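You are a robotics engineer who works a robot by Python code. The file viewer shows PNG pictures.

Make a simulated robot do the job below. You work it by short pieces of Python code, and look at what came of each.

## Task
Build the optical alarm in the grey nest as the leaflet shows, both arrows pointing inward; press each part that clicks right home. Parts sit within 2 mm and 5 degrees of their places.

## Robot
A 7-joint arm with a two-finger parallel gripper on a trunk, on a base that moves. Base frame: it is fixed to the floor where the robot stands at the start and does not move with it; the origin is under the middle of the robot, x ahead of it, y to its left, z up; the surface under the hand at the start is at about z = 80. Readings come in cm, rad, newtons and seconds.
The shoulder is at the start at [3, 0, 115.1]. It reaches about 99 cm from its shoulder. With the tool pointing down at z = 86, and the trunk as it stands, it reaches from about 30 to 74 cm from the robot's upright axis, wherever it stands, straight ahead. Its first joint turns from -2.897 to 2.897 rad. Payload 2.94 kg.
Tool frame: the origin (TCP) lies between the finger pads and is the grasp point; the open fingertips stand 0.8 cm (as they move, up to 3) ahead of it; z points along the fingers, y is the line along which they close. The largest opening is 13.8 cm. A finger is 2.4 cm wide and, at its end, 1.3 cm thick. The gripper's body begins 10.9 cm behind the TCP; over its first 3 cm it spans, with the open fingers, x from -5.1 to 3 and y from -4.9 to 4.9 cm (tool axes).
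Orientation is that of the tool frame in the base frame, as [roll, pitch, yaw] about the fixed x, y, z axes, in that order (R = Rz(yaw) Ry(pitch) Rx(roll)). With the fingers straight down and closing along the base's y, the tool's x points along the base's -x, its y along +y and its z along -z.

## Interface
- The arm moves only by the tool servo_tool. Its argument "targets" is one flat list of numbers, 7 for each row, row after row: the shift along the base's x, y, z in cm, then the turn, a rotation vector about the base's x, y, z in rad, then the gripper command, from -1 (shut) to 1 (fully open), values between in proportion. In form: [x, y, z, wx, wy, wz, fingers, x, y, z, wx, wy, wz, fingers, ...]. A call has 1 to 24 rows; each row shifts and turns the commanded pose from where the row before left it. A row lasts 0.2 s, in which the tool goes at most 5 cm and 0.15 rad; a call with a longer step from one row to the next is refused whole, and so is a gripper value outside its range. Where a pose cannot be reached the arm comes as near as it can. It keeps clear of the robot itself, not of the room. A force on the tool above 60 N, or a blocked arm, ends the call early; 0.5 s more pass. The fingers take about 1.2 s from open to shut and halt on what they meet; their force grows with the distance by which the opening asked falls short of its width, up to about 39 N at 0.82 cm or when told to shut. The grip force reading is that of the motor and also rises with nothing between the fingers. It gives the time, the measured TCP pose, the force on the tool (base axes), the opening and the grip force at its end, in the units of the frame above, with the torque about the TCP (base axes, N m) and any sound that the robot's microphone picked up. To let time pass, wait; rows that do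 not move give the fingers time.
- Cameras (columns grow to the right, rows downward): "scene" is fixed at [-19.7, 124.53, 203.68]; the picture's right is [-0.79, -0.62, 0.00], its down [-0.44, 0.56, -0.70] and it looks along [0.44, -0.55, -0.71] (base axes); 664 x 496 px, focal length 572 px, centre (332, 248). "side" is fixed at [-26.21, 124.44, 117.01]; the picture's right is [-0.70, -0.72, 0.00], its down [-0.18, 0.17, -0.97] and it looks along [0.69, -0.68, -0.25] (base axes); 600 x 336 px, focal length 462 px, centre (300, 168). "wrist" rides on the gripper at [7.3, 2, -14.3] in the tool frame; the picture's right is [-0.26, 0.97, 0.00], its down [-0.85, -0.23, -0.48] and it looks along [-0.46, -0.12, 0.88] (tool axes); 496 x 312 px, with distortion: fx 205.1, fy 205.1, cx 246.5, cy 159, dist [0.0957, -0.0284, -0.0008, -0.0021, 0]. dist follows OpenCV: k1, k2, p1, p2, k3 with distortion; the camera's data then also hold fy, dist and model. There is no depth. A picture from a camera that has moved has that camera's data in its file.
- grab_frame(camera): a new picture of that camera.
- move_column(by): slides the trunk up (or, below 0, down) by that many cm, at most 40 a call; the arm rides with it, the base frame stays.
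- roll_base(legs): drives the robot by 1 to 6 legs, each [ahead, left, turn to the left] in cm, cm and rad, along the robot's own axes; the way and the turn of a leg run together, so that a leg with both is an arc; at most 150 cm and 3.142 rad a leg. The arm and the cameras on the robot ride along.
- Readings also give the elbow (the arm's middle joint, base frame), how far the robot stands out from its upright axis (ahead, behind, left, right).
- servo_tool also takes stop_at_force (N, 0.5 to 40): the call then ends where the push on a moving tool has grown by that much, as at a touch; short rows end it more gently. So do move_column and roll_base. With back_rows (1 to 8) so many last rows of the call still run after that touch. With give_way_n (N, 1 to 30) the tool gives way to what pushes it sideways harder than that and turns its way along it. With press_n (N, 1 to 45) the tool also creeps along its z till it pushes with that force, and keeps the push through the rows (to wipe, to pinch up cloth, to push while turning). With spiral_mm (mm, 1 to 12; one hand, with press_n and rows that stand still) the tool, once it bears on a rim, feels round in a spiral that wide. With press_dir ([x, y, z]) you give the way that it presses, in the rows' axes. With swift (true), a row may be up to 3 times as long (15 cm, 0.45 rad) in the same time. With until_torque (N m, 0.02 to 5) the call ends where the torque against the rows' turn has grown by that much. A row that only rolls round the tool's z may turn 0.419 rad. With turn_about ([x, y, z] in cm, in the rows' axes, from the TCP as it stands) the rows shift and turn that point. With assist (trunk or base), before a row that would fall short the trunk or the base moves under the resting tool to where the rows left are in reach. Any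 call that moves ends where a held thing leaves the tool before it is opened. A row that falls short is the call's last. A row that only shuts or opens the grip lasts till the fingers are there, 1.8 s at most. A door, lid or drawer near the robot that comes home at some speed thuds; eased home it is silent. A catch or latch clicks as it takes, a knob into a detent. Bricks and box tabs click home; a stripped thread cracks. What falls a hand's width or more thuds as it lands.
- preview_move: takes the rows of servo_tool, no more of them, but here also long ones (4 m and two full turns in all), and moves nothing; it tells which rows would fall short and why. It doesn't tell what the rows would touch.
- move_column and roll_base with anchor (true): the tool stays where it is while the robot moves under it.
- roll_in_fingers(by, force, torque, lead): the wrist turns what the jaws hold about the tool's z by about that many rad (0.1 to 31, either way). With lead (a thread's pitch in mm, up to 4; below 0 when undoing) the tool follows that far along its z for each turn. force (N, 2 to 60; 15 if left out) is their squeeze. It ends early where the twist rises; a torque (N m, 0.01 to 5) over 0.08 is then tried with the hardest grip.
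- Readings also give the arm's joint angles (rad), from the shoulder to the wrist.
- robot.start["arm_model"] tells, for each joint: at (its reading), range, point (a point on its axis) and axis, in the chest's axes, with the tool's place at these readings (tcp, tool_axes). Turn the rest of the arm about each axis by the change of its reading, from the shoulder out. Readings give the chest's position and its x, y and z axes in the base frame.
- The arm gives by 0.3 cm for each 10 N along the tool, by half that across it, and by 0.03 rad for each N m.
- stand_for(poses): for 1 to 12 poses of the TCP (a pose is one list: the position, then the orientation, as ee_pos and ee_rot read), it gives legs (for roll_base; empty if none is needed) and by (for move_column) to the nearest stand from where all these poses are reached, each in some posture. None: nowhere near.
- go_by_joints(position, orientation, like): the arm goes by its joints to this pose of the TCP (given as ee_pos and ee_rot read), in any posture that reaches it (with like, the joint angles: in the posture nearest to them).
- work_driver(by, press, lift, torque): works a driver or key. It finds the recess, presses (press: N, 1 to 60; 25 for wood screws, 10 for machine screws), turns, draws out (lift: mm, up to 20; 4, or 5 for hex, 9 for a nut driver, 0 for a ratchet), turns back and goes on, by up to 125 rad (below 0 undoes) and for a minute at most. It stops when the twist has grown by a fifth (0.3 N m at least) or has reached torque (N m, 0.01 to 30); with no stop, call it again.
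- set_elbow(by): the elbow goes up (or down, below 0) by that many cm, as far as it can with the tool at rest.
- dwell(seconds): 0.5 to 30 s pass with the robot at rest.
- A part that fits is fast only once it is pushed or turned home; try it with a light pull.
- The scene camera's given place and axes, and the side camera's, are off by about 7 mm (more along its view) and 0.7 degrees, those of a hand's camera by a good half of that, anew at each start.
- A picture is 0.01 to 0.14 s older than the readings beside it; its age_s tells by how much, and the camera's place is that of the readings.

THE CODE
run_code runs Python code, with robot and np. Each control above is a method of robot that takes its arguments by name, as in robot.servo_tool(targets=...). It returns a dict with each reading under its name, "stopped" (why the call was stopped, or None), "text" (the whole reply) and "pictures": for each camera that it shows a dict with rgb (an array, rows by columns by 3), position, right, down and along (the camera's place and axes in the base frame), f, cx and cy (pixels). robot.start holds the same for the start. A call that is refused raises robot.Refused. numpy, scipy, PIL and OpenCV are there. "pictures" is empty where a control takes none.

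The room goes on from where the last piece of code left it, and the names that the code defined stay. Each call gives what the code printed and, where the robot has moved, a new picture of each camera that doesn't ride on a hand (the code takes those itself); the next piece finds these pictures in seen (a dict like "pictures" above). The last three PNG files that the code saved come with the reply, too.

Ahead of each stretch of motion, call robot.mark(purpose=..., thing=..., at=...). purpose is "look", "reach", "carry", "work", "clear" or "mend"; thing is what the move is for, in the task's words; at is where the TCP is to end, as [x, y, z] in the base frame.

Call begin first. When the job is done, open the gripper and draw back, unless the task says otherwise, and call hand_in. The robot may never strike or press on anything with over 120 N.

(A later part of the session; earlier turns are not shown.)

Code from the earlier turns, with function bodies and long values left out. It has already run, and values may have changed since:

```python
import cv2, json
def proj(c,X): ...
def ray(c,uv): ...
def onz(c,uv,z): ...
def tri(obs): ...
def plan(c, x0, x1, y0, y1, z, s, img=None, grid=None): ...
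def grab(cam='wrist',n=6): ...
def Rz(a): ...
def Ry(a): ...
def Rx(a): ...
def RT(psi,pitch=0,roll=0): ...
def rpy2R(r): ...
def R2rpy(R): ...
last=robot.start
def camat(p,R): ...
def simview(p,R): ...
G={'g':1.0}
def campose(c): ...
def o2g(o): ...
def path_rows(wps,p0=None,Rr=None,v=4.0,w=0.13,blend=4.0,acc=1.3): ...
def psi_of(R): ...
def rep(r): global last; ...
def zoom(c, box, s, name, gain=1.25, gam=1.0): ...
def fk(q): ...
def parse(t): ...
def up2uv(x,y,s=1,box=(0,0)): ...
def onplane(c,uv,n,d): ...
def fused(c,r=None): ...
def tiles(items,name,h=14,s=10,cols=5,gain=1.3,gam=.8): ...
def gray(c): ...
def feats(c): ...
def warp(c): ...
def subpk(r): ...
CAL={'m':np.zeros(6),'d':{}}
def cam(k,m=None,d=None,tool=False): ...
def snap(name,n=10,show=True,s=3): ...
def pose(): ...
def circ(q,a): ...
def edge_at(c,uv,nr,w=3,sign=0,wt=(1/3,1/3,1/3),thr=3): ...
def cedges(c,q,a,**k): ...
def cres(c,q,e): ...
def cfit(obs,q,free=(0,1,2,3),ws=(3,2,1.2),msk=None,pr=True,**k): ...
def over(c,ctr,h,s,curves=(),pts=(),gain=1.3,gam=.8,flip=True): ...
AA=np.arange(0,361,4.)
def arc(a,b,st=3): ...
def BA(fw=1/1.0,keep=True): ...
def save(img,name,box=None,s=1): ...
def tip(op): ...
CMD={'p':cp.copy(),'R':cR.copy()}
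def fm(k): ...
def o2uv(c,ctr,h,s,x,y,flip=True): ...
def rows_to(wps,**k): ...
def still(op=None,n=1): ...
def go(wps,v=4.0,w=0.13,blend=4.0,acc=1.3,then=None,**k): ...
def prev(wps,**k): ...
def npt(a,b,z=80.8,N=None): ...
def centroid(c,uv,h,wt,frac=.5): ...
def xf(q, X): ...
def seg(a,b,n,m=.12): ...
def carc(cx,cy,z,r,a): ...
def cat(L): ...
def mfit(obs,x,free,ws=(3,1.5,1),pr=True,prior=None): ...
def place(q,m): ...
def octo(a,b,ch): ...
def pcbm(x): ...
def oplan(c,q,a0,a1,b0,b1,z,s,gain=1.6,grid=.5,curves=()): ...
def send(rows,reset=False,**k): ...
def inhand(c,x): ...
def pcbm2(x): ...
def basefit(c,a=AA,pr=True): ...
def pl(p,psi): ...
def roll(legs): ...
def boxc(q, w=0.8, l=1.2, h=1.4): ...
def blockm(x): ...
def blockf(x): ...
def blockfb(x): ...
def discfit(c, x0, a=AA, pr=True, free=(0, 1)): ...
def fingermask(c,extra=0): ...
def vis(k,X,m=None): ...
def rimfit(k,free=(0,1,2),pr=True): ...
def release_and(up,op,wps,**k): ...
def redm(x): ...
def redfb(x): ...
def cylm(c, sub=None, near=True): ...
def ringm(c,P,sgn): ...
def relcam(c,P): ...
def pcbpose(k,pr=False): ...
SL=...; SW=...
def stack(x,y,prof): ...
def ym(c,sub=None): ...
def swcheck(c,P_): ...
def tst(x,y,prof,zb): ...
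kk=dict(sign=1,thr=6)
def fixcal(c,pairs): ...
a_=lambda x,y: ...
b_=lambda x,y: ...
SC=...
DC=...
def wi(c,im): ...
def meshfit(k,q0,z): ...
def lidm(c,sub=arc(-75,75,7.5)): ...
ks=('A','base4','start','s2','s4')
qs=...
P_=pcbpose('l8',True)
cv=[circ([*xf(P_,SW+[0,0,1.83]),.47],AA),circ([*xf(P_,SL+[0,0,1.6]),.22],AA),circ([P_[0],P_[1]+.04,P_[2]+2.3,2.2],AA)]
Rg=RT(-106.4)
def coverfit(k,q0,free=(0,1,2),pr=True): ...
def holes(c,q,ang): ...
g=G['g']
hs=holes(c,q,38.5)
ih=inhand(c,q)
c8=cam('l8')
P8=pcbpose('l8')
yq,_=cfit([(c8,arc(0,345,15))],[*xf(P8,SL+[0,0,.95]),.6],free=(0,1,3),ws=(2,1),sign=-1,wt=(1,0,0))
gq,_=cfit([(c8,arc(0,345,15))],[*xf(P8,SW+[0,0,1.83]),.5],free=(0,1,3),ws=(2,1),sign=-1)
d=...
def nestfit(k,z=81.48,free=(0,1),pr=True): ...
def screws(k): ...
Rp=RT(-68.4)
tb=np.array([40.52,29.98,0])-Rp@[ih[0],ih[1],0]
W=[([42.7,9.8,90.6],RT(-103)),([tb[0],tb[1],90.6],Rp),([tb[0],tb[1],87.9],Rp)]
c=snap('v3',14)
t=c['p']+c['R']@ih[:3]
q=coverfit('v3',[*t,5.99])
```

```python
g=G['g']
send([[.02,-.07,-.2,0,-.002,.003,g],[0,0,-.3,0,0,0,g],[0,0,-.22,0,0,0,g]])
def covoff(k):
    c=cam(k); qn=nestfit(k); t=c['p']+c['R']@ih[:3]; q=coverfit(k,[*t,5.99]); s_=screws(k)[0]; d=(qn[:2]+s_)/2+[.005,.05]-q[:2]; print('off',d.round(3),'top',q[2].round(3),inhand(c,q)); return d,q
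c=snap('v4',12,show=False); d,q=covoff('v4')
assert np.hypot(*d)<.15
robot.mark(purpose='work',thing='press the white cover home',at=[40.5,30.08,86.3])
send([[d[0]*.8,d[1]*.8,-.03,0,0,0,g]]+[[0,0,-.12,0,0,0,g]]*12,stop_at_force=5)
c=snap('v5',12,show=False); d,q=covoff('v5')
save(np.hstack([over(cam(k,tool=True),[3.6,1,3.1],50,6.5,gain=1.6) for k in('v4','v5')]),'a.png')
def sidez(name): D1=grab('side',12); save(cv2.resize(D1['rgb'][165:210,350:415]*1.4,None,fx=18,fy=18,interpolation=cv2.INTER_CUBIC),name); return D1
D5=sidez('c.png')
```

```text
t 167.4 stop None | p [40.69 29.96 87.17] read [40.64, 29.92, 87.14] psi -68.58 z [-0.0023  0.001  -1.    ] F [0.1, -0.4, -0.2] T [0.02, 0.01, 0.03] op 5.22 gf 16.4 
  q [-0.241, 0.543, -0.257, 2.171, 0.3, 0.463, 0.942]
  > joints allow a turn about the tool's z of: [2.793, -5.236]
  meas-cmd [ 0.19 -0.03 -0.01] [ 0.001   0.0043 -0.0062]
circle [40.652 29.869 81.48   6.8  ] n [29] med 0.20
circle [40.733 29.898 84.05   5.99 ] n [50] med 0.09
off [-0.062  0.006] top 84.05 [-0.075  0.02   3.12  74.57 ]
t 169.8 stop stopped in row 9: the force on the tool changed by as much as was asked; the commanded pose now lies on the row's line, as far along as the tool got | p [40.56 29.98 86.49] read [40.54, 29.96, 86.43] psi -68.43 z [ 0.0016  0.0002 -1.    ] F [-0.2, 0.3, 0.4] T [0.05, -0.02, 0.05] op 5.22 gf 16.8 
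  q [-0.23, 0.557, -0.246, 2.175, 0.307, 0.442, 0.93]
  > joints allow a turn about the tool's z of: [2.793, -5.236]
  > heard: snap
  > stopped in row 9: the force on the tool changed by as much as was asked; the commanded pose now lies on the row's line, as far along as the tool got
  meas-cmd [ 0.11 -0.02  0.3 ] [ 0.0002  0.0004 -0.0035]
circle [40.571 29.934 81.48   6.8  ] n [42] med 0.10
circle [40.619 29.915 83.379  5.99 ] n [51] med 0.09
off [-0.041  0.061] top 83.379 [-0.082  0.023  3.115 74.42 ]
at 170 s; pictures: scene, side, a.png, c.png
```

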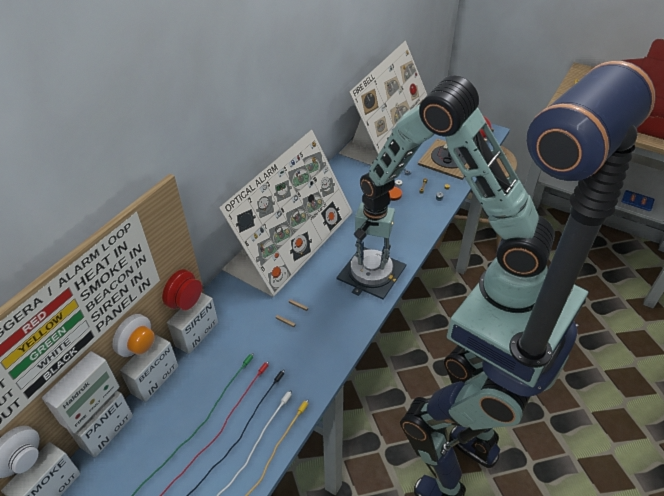

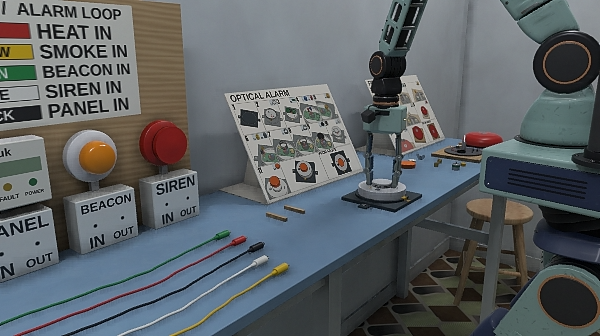

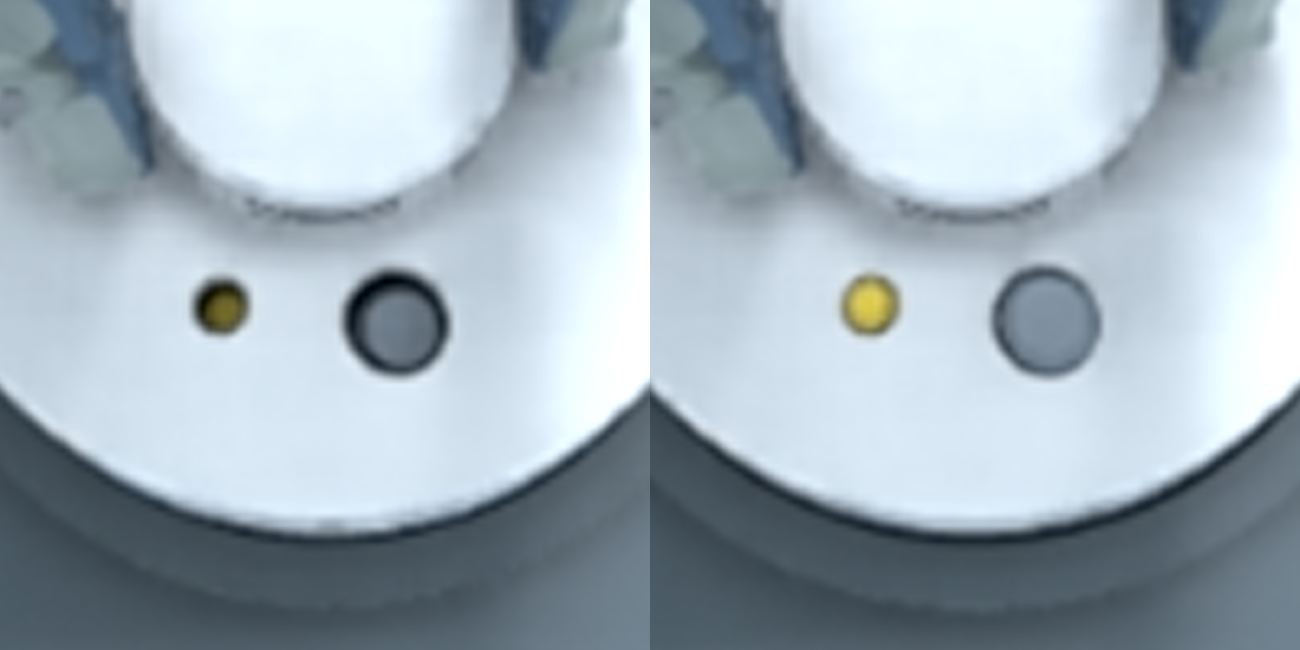

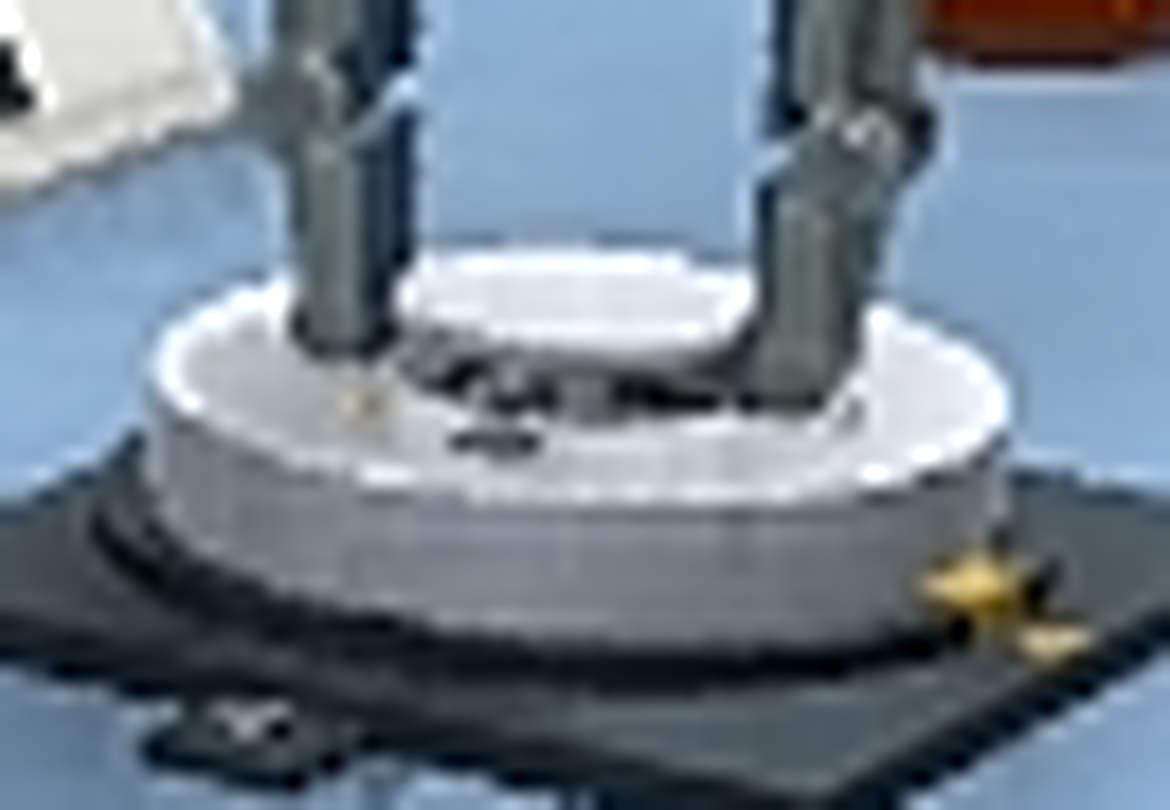

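```python
robot.mark(purpose='work',thing='white cover',at=[40.5,30.0,85.9])
g=G['g']
r=send([[0,0,-0.25,0,0,0,g],[0,0,-0.25,0,0,0,g],[0,0,-0.2,0,0,0,g],[0,0,-0.15,0,0,0,g]])
c=snap('cvp',10,True)
print(CMD)
```

```text
t 170.7 stop None | p [40.57 29.98 86.46] read [40.55, 29.96, 86.39] psi -68.43 z [ 0.0015 -0.     -1.    ] F [-1.2, 1.8, 20.6] T [-0.02, 0.23, 0.0] op 5.22 gf 17.4 
  q [-0.23, 0.562, -0.244, 2.169, 0.309, 0.443, 0.93]
  > joints allow a turn about the tool's z of: [2.793, -5.236]
  meas-cmd [ 0.12 -0.01  0.81] [-0.      0.0005 -0.0035]
{'p': array([40.44976663, 29.99736683, 85.6441108 ]), 'R': array([[-0.37091148,  0.92866607,  0.002     ],
       [ 0.92866793,  0.37091222,  0.000003  ],
       [-0.00073904,  0.00185844, -0.999998  ]])}
at 171 s; pictures: scene, side, w.png
```

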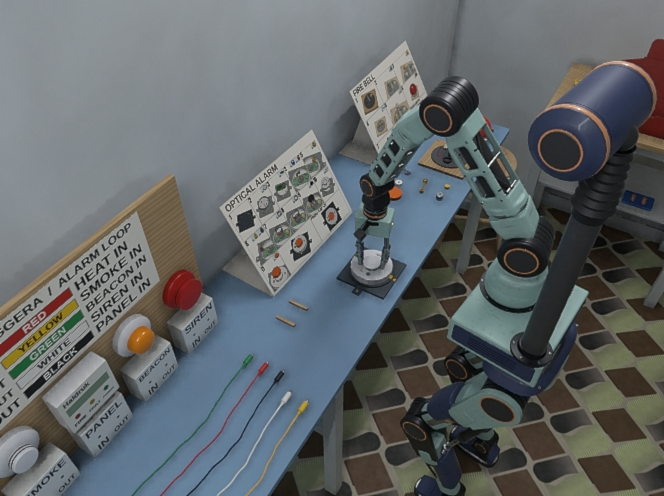

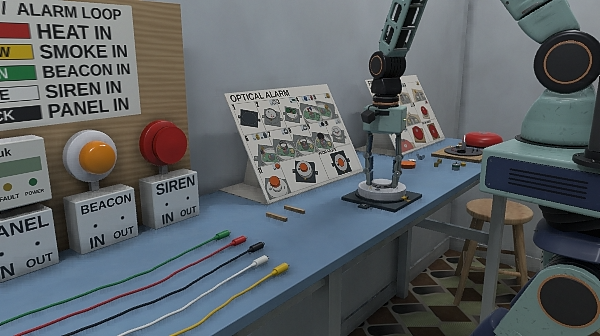

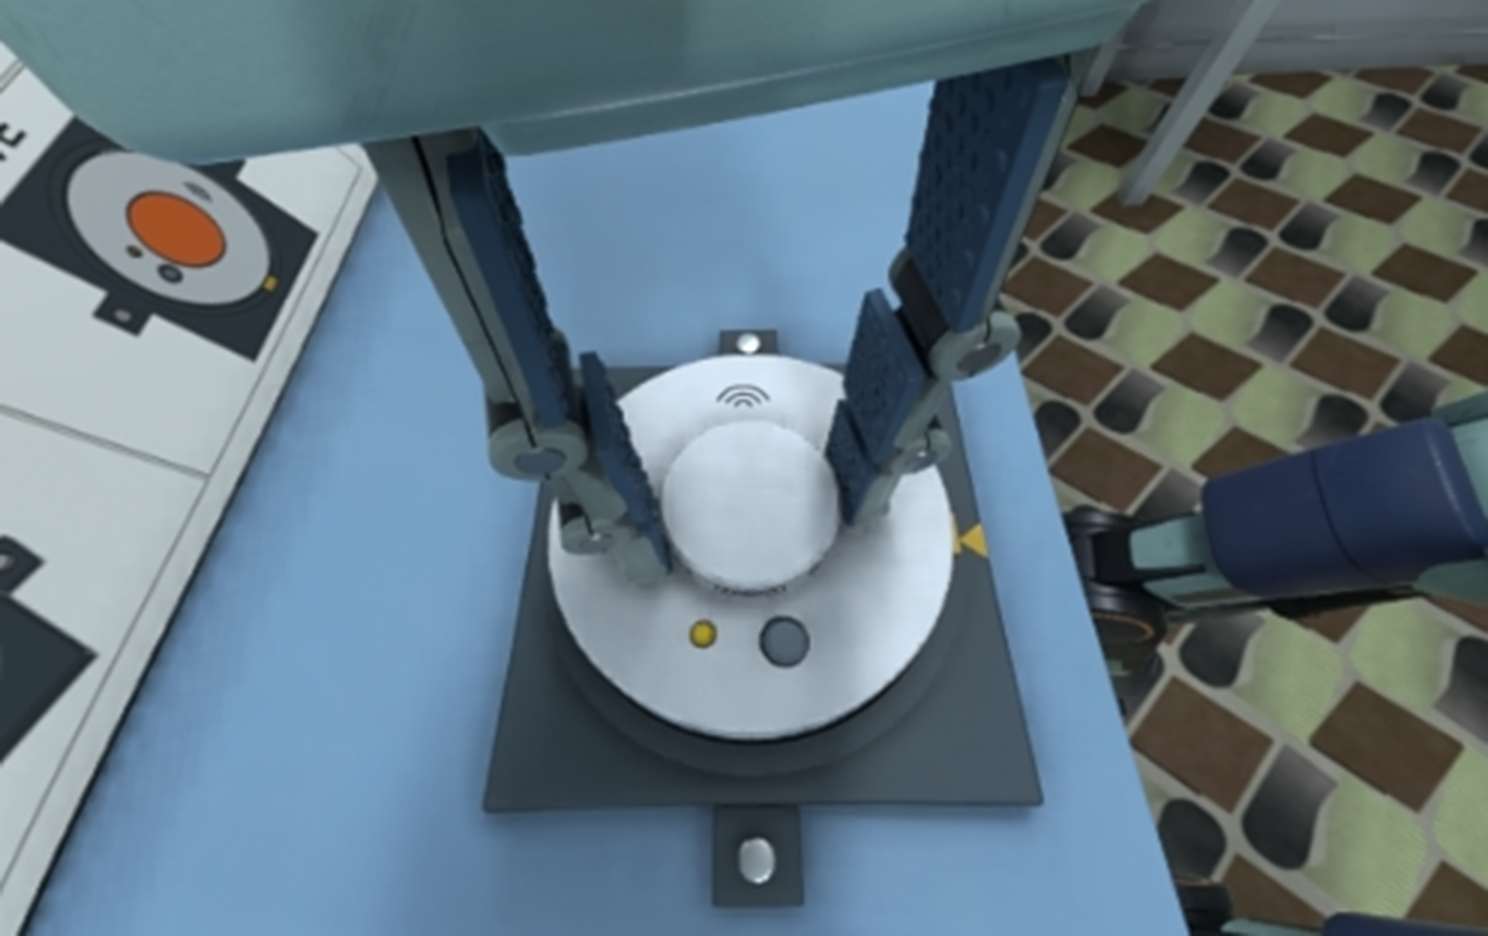

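```python
q=coverfit('cvp',np.array([40.6,29.92,83.35,5.99])); qn=nestfit('cvp')
c=cam('cvp')
print('cover in hand',c['R'].T@(q[:3]-c['p']))
S1=grab('scene',10); D1=grab('side',10)
S=dict(SC); S['rgb']=S1['rgb']; D=dict(DC); D['rgb']=D1['rgb']
cap=np.array([54.69,-3.01,81.23,2.9])
a=over(S,cap[:3],70,6,[circ(cap,AA),circ(np.array([54.69,-3.01,79.95,7.5]),AA)],flip=False)
b=over(D,cap[:3],70,6,[circ(cap,AA),circ(np.array([54.69,-3.01,79.95,7.5]),AA)],flip=False)
save(np.hstack([a,b]),'c.png')
W=[(CMD['p']+[0,0,4.85],None),(np.array([54.69,-3.01,89.5]),RT(-70)),(np.array([54.69,-3.01,85.6]),None)]
prev(W)
```

```text
circle [40.622 29.919 83.361  5.99 ] n [51] med 0.10
circle [40.57  29.939 81.48   6.8  ] n [42] med 0.10
cover in hand [-0.07914199  0.02277426  3.09397056]
15 rows every row is in reach
at 171 s; pictures: scene, side, c.png
```

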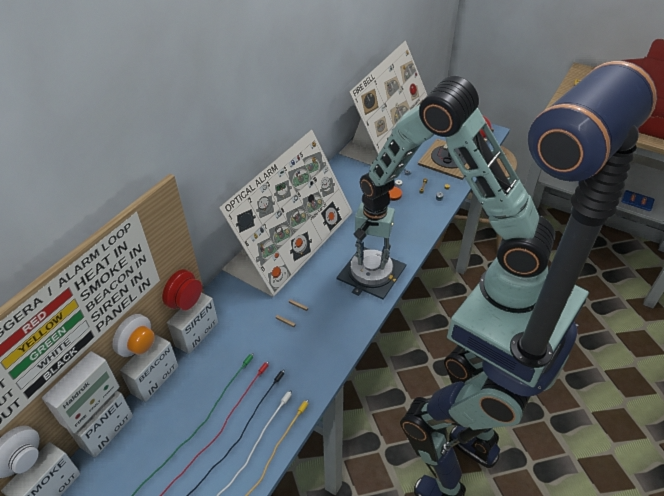

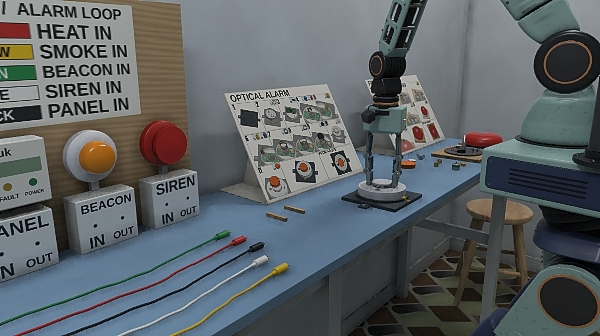

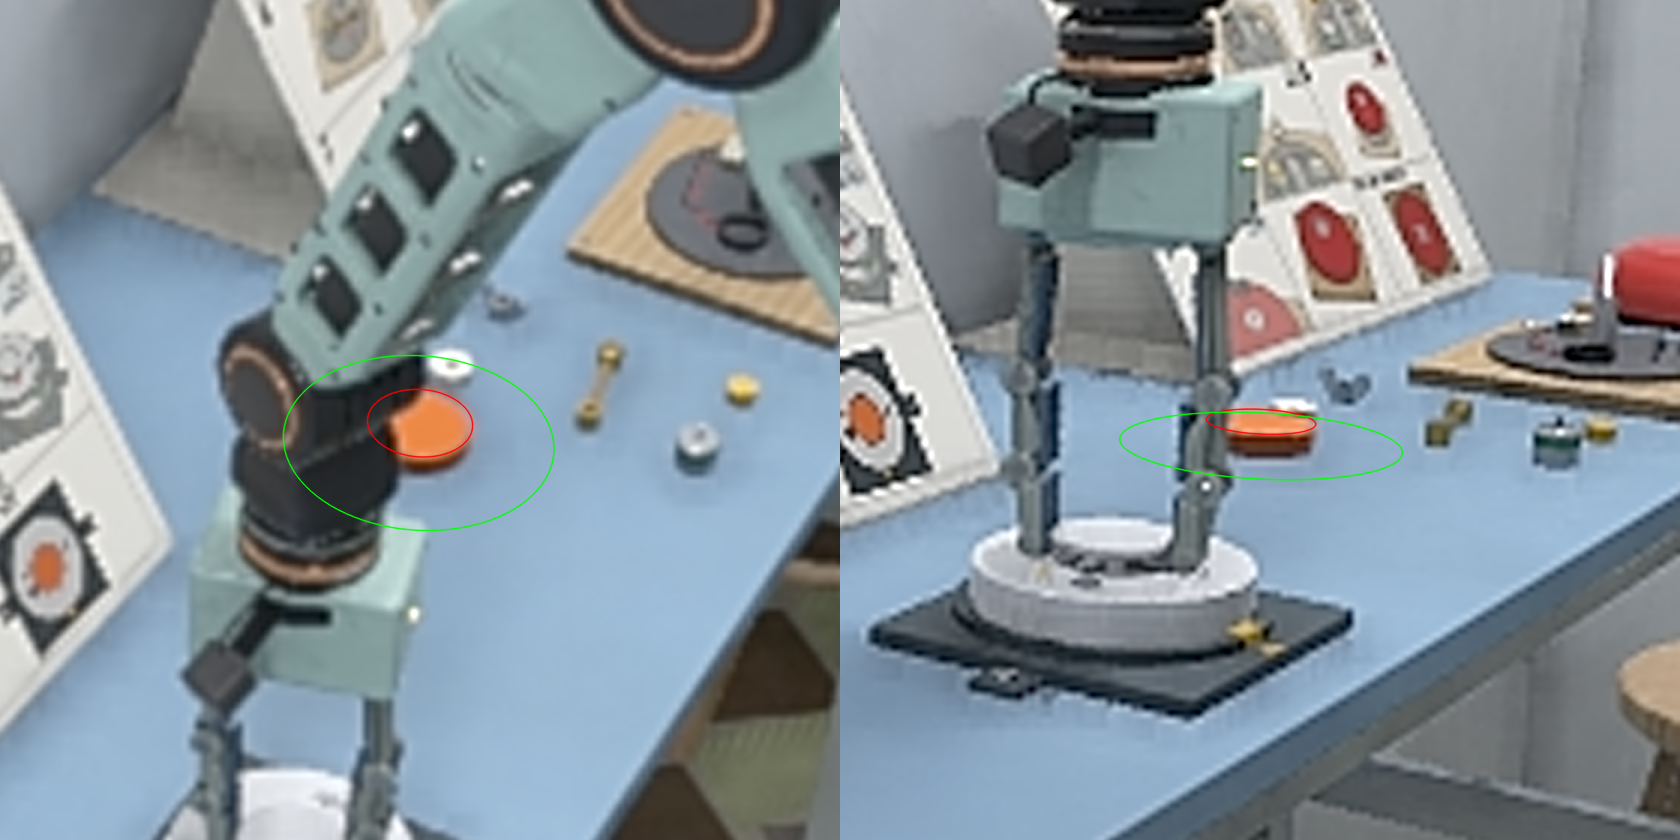

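```python
robot.mark(purpose='clear',thing='white cover',at=[40.5,30.0,89.3])
r=release_and(0.85,7.2,[(CMD['p']+[0,0,3.65],None)])
c=snap('cv_done',10,False); save(np.clip(c['rgb'][::-1,::-1]*1.25,0,255),'a.png',None,3)
sidez('c.png')
q=coverfit('cv_done',np.array([40.6,29.92,83.35,5.99])); qn=nestfit('cv_done')
```

```text
t 172.8 stop None | p [40.29 29.92 89.28] read [40.3, 29.89, 89.34] psi -68.34 z [ 0.0016 -0.0001 -1.    ] F [0.2, 0.4, 1.2] T [-0.02, 0.02, -0.01] op 7.15 gf 0.0 
  q [-0.264, 0.483, -0.284, 2.18, 0.274, 0.51, 0.96]
  > joints allow a turn about the tool's z of: [2.793, -5.236]
  meas-cmd [-0.16 -0.07 -0.01] [-0.0001  0.0004 -0.002 ]
circle [40.515 29.848 83.328  5.99 ] n [58] med 0.10
circle [40.464 29.873 81.48   6.8  ] n [37] med 0.10
at 173 s; pictures: scene, side, a.png, c.png
```

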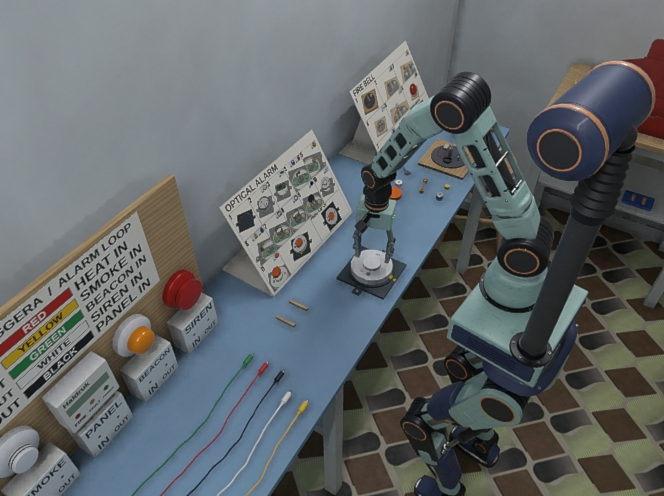

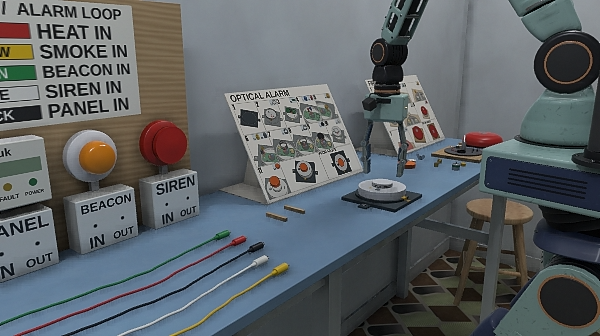

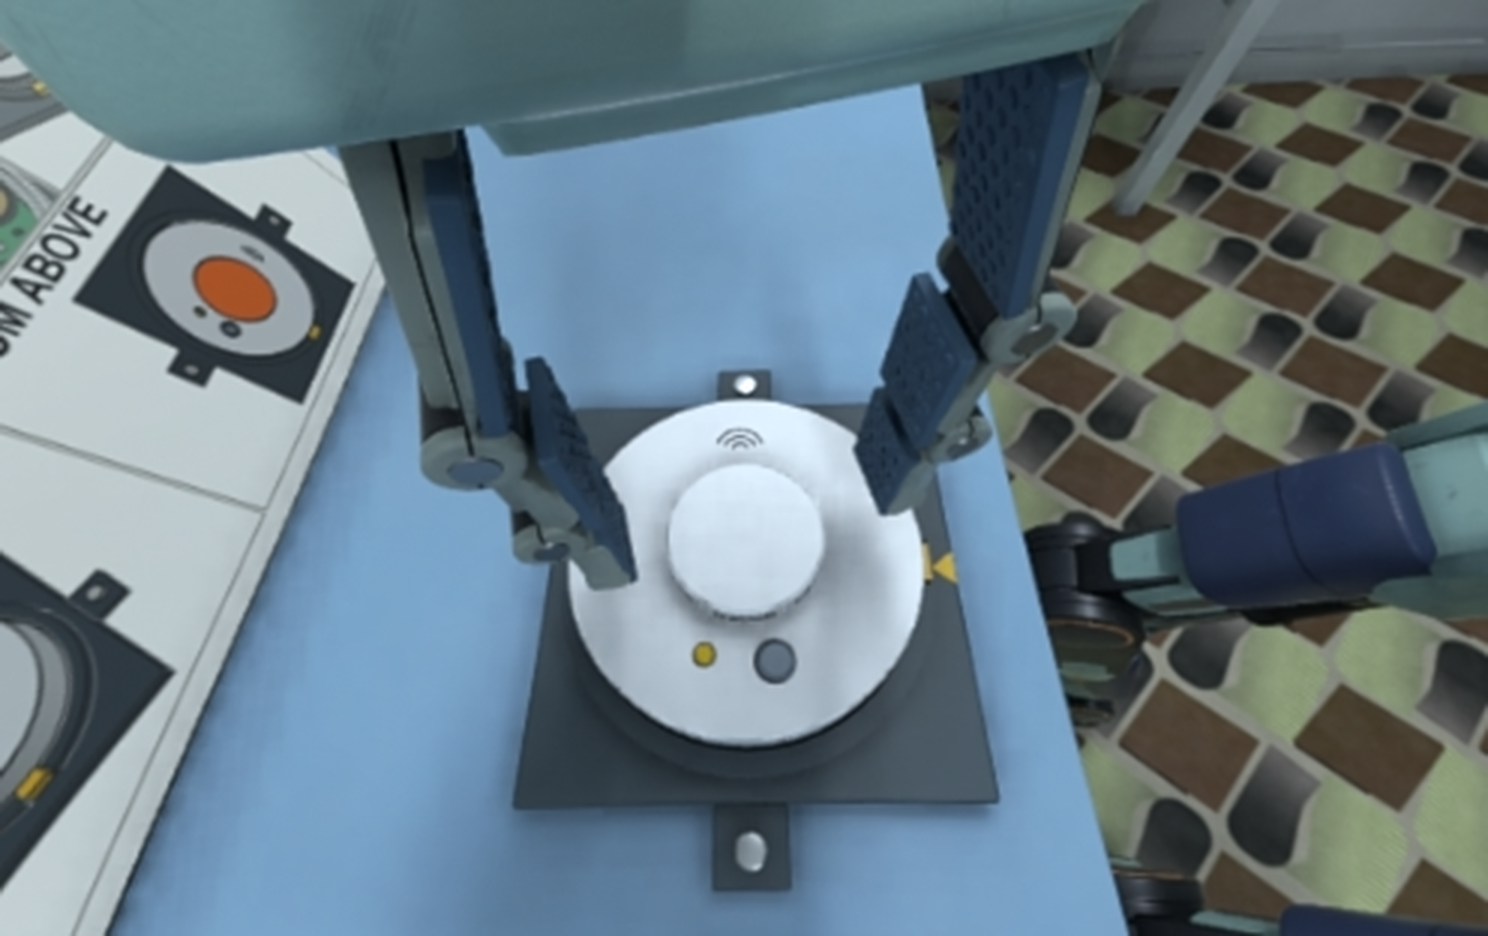

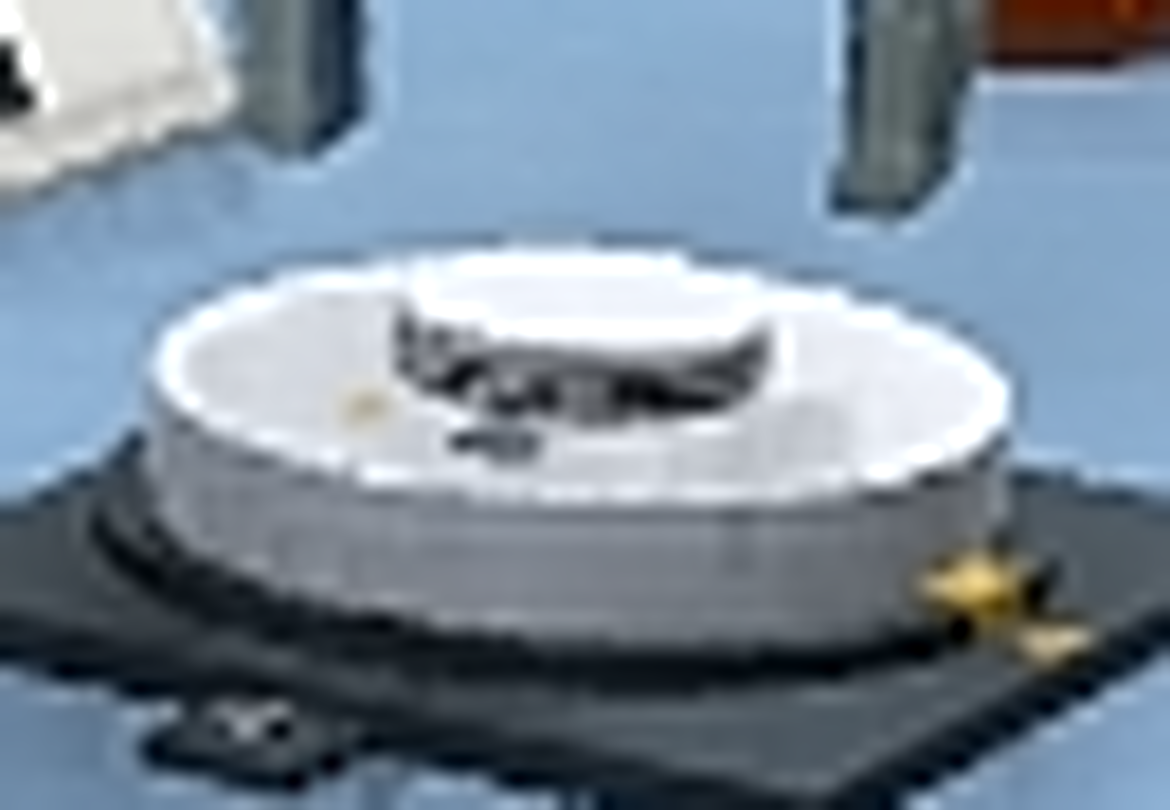

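```python
robot.mark(purpose='reach',thing='orange dust cap',at=[54.69,-3.01,83.35])
W=[(np.array([54.69,-3.01,89.3]),RT(-68.3)),(np.array([54.69,-3.01,85.3]),None)]
r=go(W)
c=snap('oc1',10,True)
kw=dict(wt=(1,0,-1),sign=-1,thr=6)
x,E=mfit([(c,cylm(c,np.arange(-55,56,5)),kw)],[54.69,-3.01,81.23,2.9,1.28],(0,1,3),ws=(5,3,1.5,1))
save(over(c,x[:3],50,9,[circ(x[:4],AA),circ(np.r_[x[:2],x[2]-x[4],x[3]],AA)],E),'c.png')
print('cap rel TCP',x[:3]-c['p'])
```

```text
t 175.9 stop None | p [54.83 -3.04 85.16] read [54.85, -3.09, 85.15] psi -68.36 z [ 0.0017  0.0022 -1.    ] F [-0.5, 0.0, 0.1] T [0.01, 0.02, -0.01] op 7.15 gf 0.1 
  q [0.396, 1.04, -0.267, 1.196, 0.288, 0.941, 0.483]
  > joints allow a turn about the tool's z of: [2.793, -4.014]
  meas-cmd [ 0.14 -0.03 -0.14] [ 0.0022 -0.0017 -0.001 ]
fit [54.713, -3.006, 81.23, 2.809, 1.28] n [41] med 0.16
cap rel TCP [-0.11699717  0.03322961 -3.9324833 ]
at 176 s; pictures: scene, side, w.png, c.png
```

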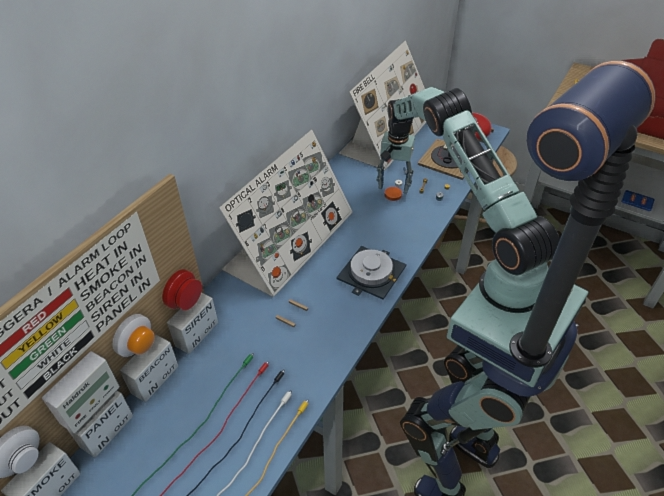

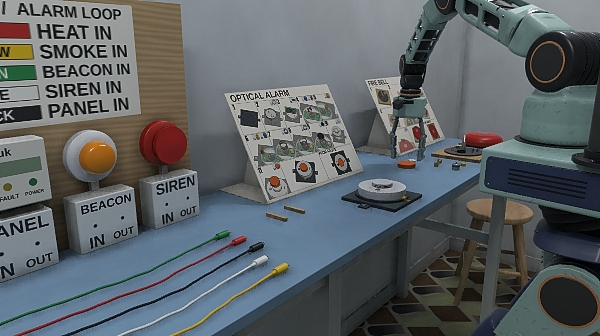

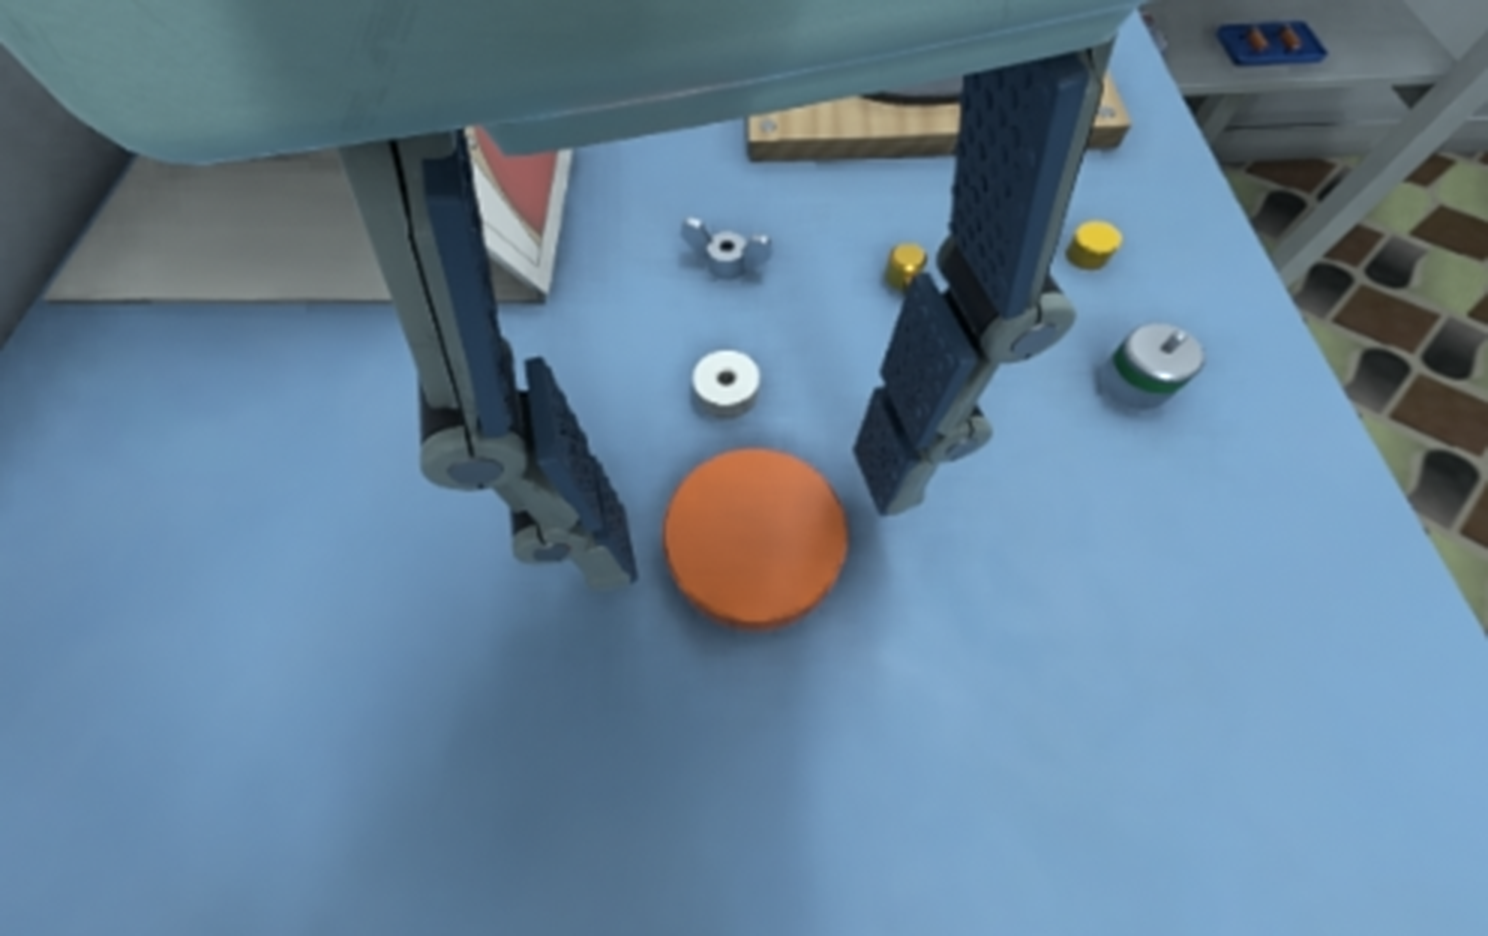

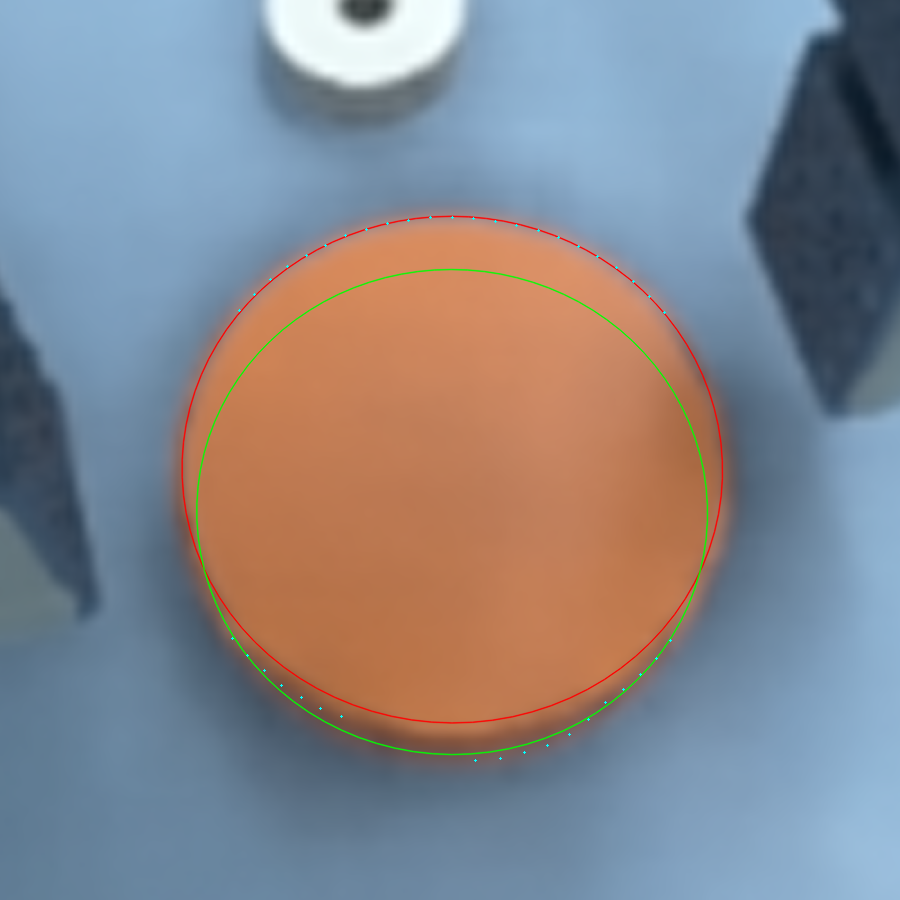

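```python
qc,E=cfit([(c,arc(0,357))],np.array([54.71,-3.0,81.23,2.88]),ws=(3,1.5,1),free=(0,1,3),sign=-1,wt=(1,0,0),thr=4)[:2]
print(qc[:3]-c['p'], c['R'].T@(qc[:3]-c['p']))
D1=grab('side',12); D=dict(DC); D['rgb']=D1['rgb']
a=over(c,qc[:3],45,9,[circ(qc,AA),circ(np.r_[qc[:2],79.95,qc[3]],AA)])
b=over(D,qc[:3],22.5,18,[circ(qc,AA),circ(np.r_[qc[:2],79.95,qc[3]],AA)],flip=False)
save(np.hstack([a,b]),'c.png')
```

```text
circle [54.685 -2.941 81.23   2.848] n [120] med 0.21
[-0.14527647  0.09806142 -3.9324833 ] [ 0.13903365 -0.10812429  3.93244517]
at 176 s; pictures: c.png
```

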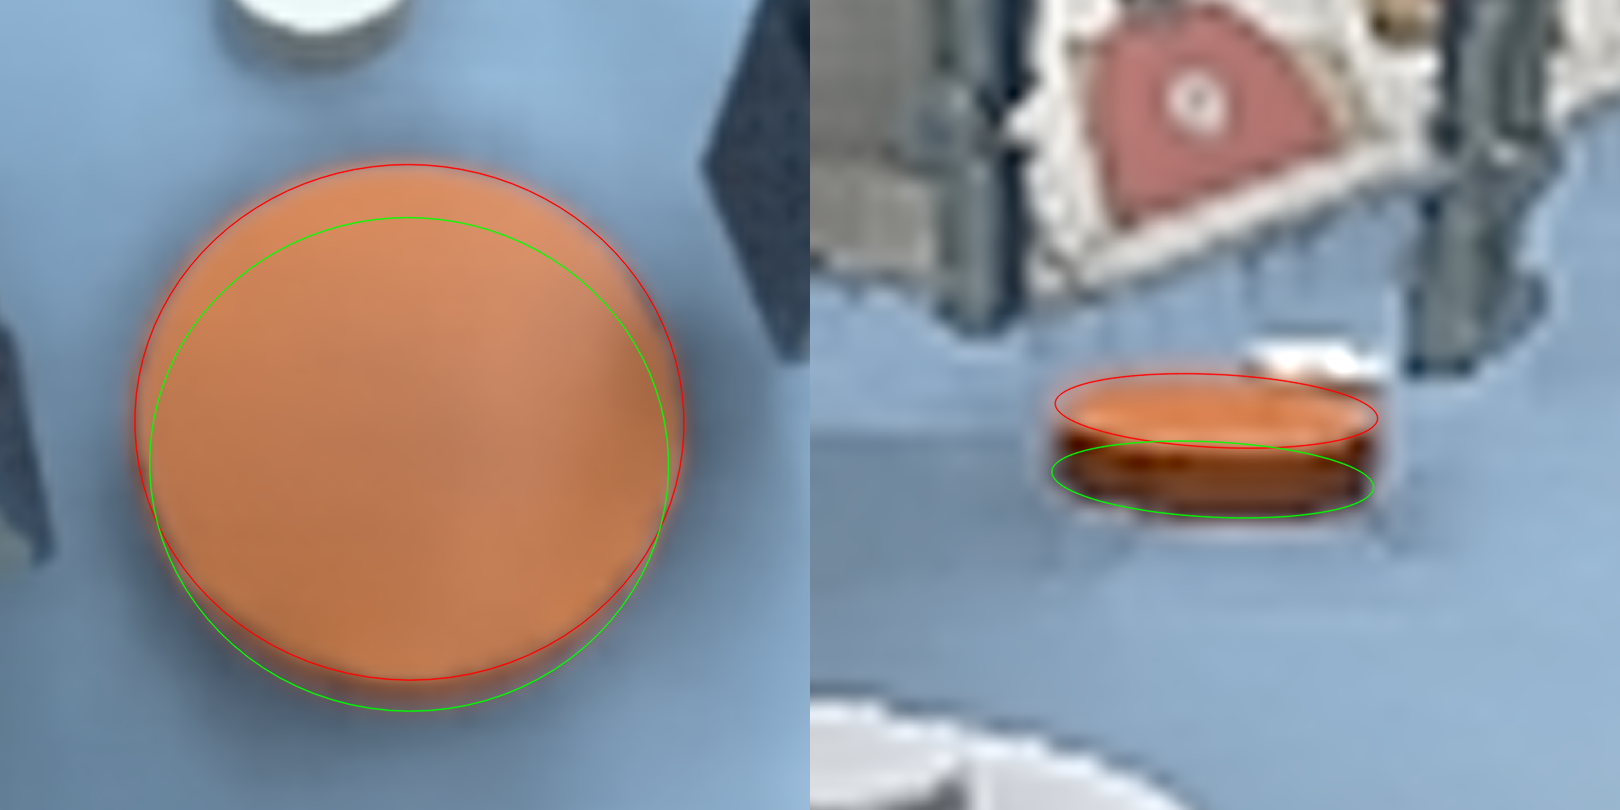

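```python
robot.mark(purpose='reach',thing='orange dust cap',at=[54.69,-2.95,83.3])
tgt=CMD['p']+[-0.14,0.08,-1.88]
r=go([(tgt,None,6.6)],v=1.2,acc=0.6,then=still(5.25,2))
c=snap('oc2',10,True)
a=arc(0,357); az=psi_of(c['R'])+90; a=a[abs(np.cos(np.radians(a-az)))<.8]
qc2=cfit([(c,a)],np.array([54.69,-2.95,81.23,2.848]),ws=(3,1.5,1),free=(0,1,2),sign=-1,wt=(1,0,0),thr=4)[0]
print(c['R'].T@(qc2[:3]-c['p']))
D1=grab('side',12); D=dict(DC); D['rgb']=D1['rgb']
save(np.hstack([over(c,qc2[:3],45,9,[circ(qc2,AA)]),over(D,qc[:3],22.5,18,[],flip=False)]),'c.png')
```

```text
t 177.9 stop None | p [54.61 -3.02 83.38] read [54.54, -3.01, 83.42] psi -68.39 z [ 0.0016  0.0014 -1.    ] F [0.1, 0.1, -0.2] T [0.03, 0.0, -0.03] op 5.77 gf 19.2 
  q [0.4, 1.066, -0.26, 1.201, 0.293, 0.908, 0.478]
  > mean force: [-0.39, -0.2, 0.2]
  > joints allow a turn about the tool's z of: [2.793, -4.014]
  meas-cmd [ 0.06 -0.09 -0.04] [ 0.0014 -0.0016 -0.0016]
circle [54.595 -2.899 81.412  2.848] n [70] med 0.20
[0.11104504 0.02609111 1.97340096]
at 178 s; pictures: scene, side, w.png, c.png
```

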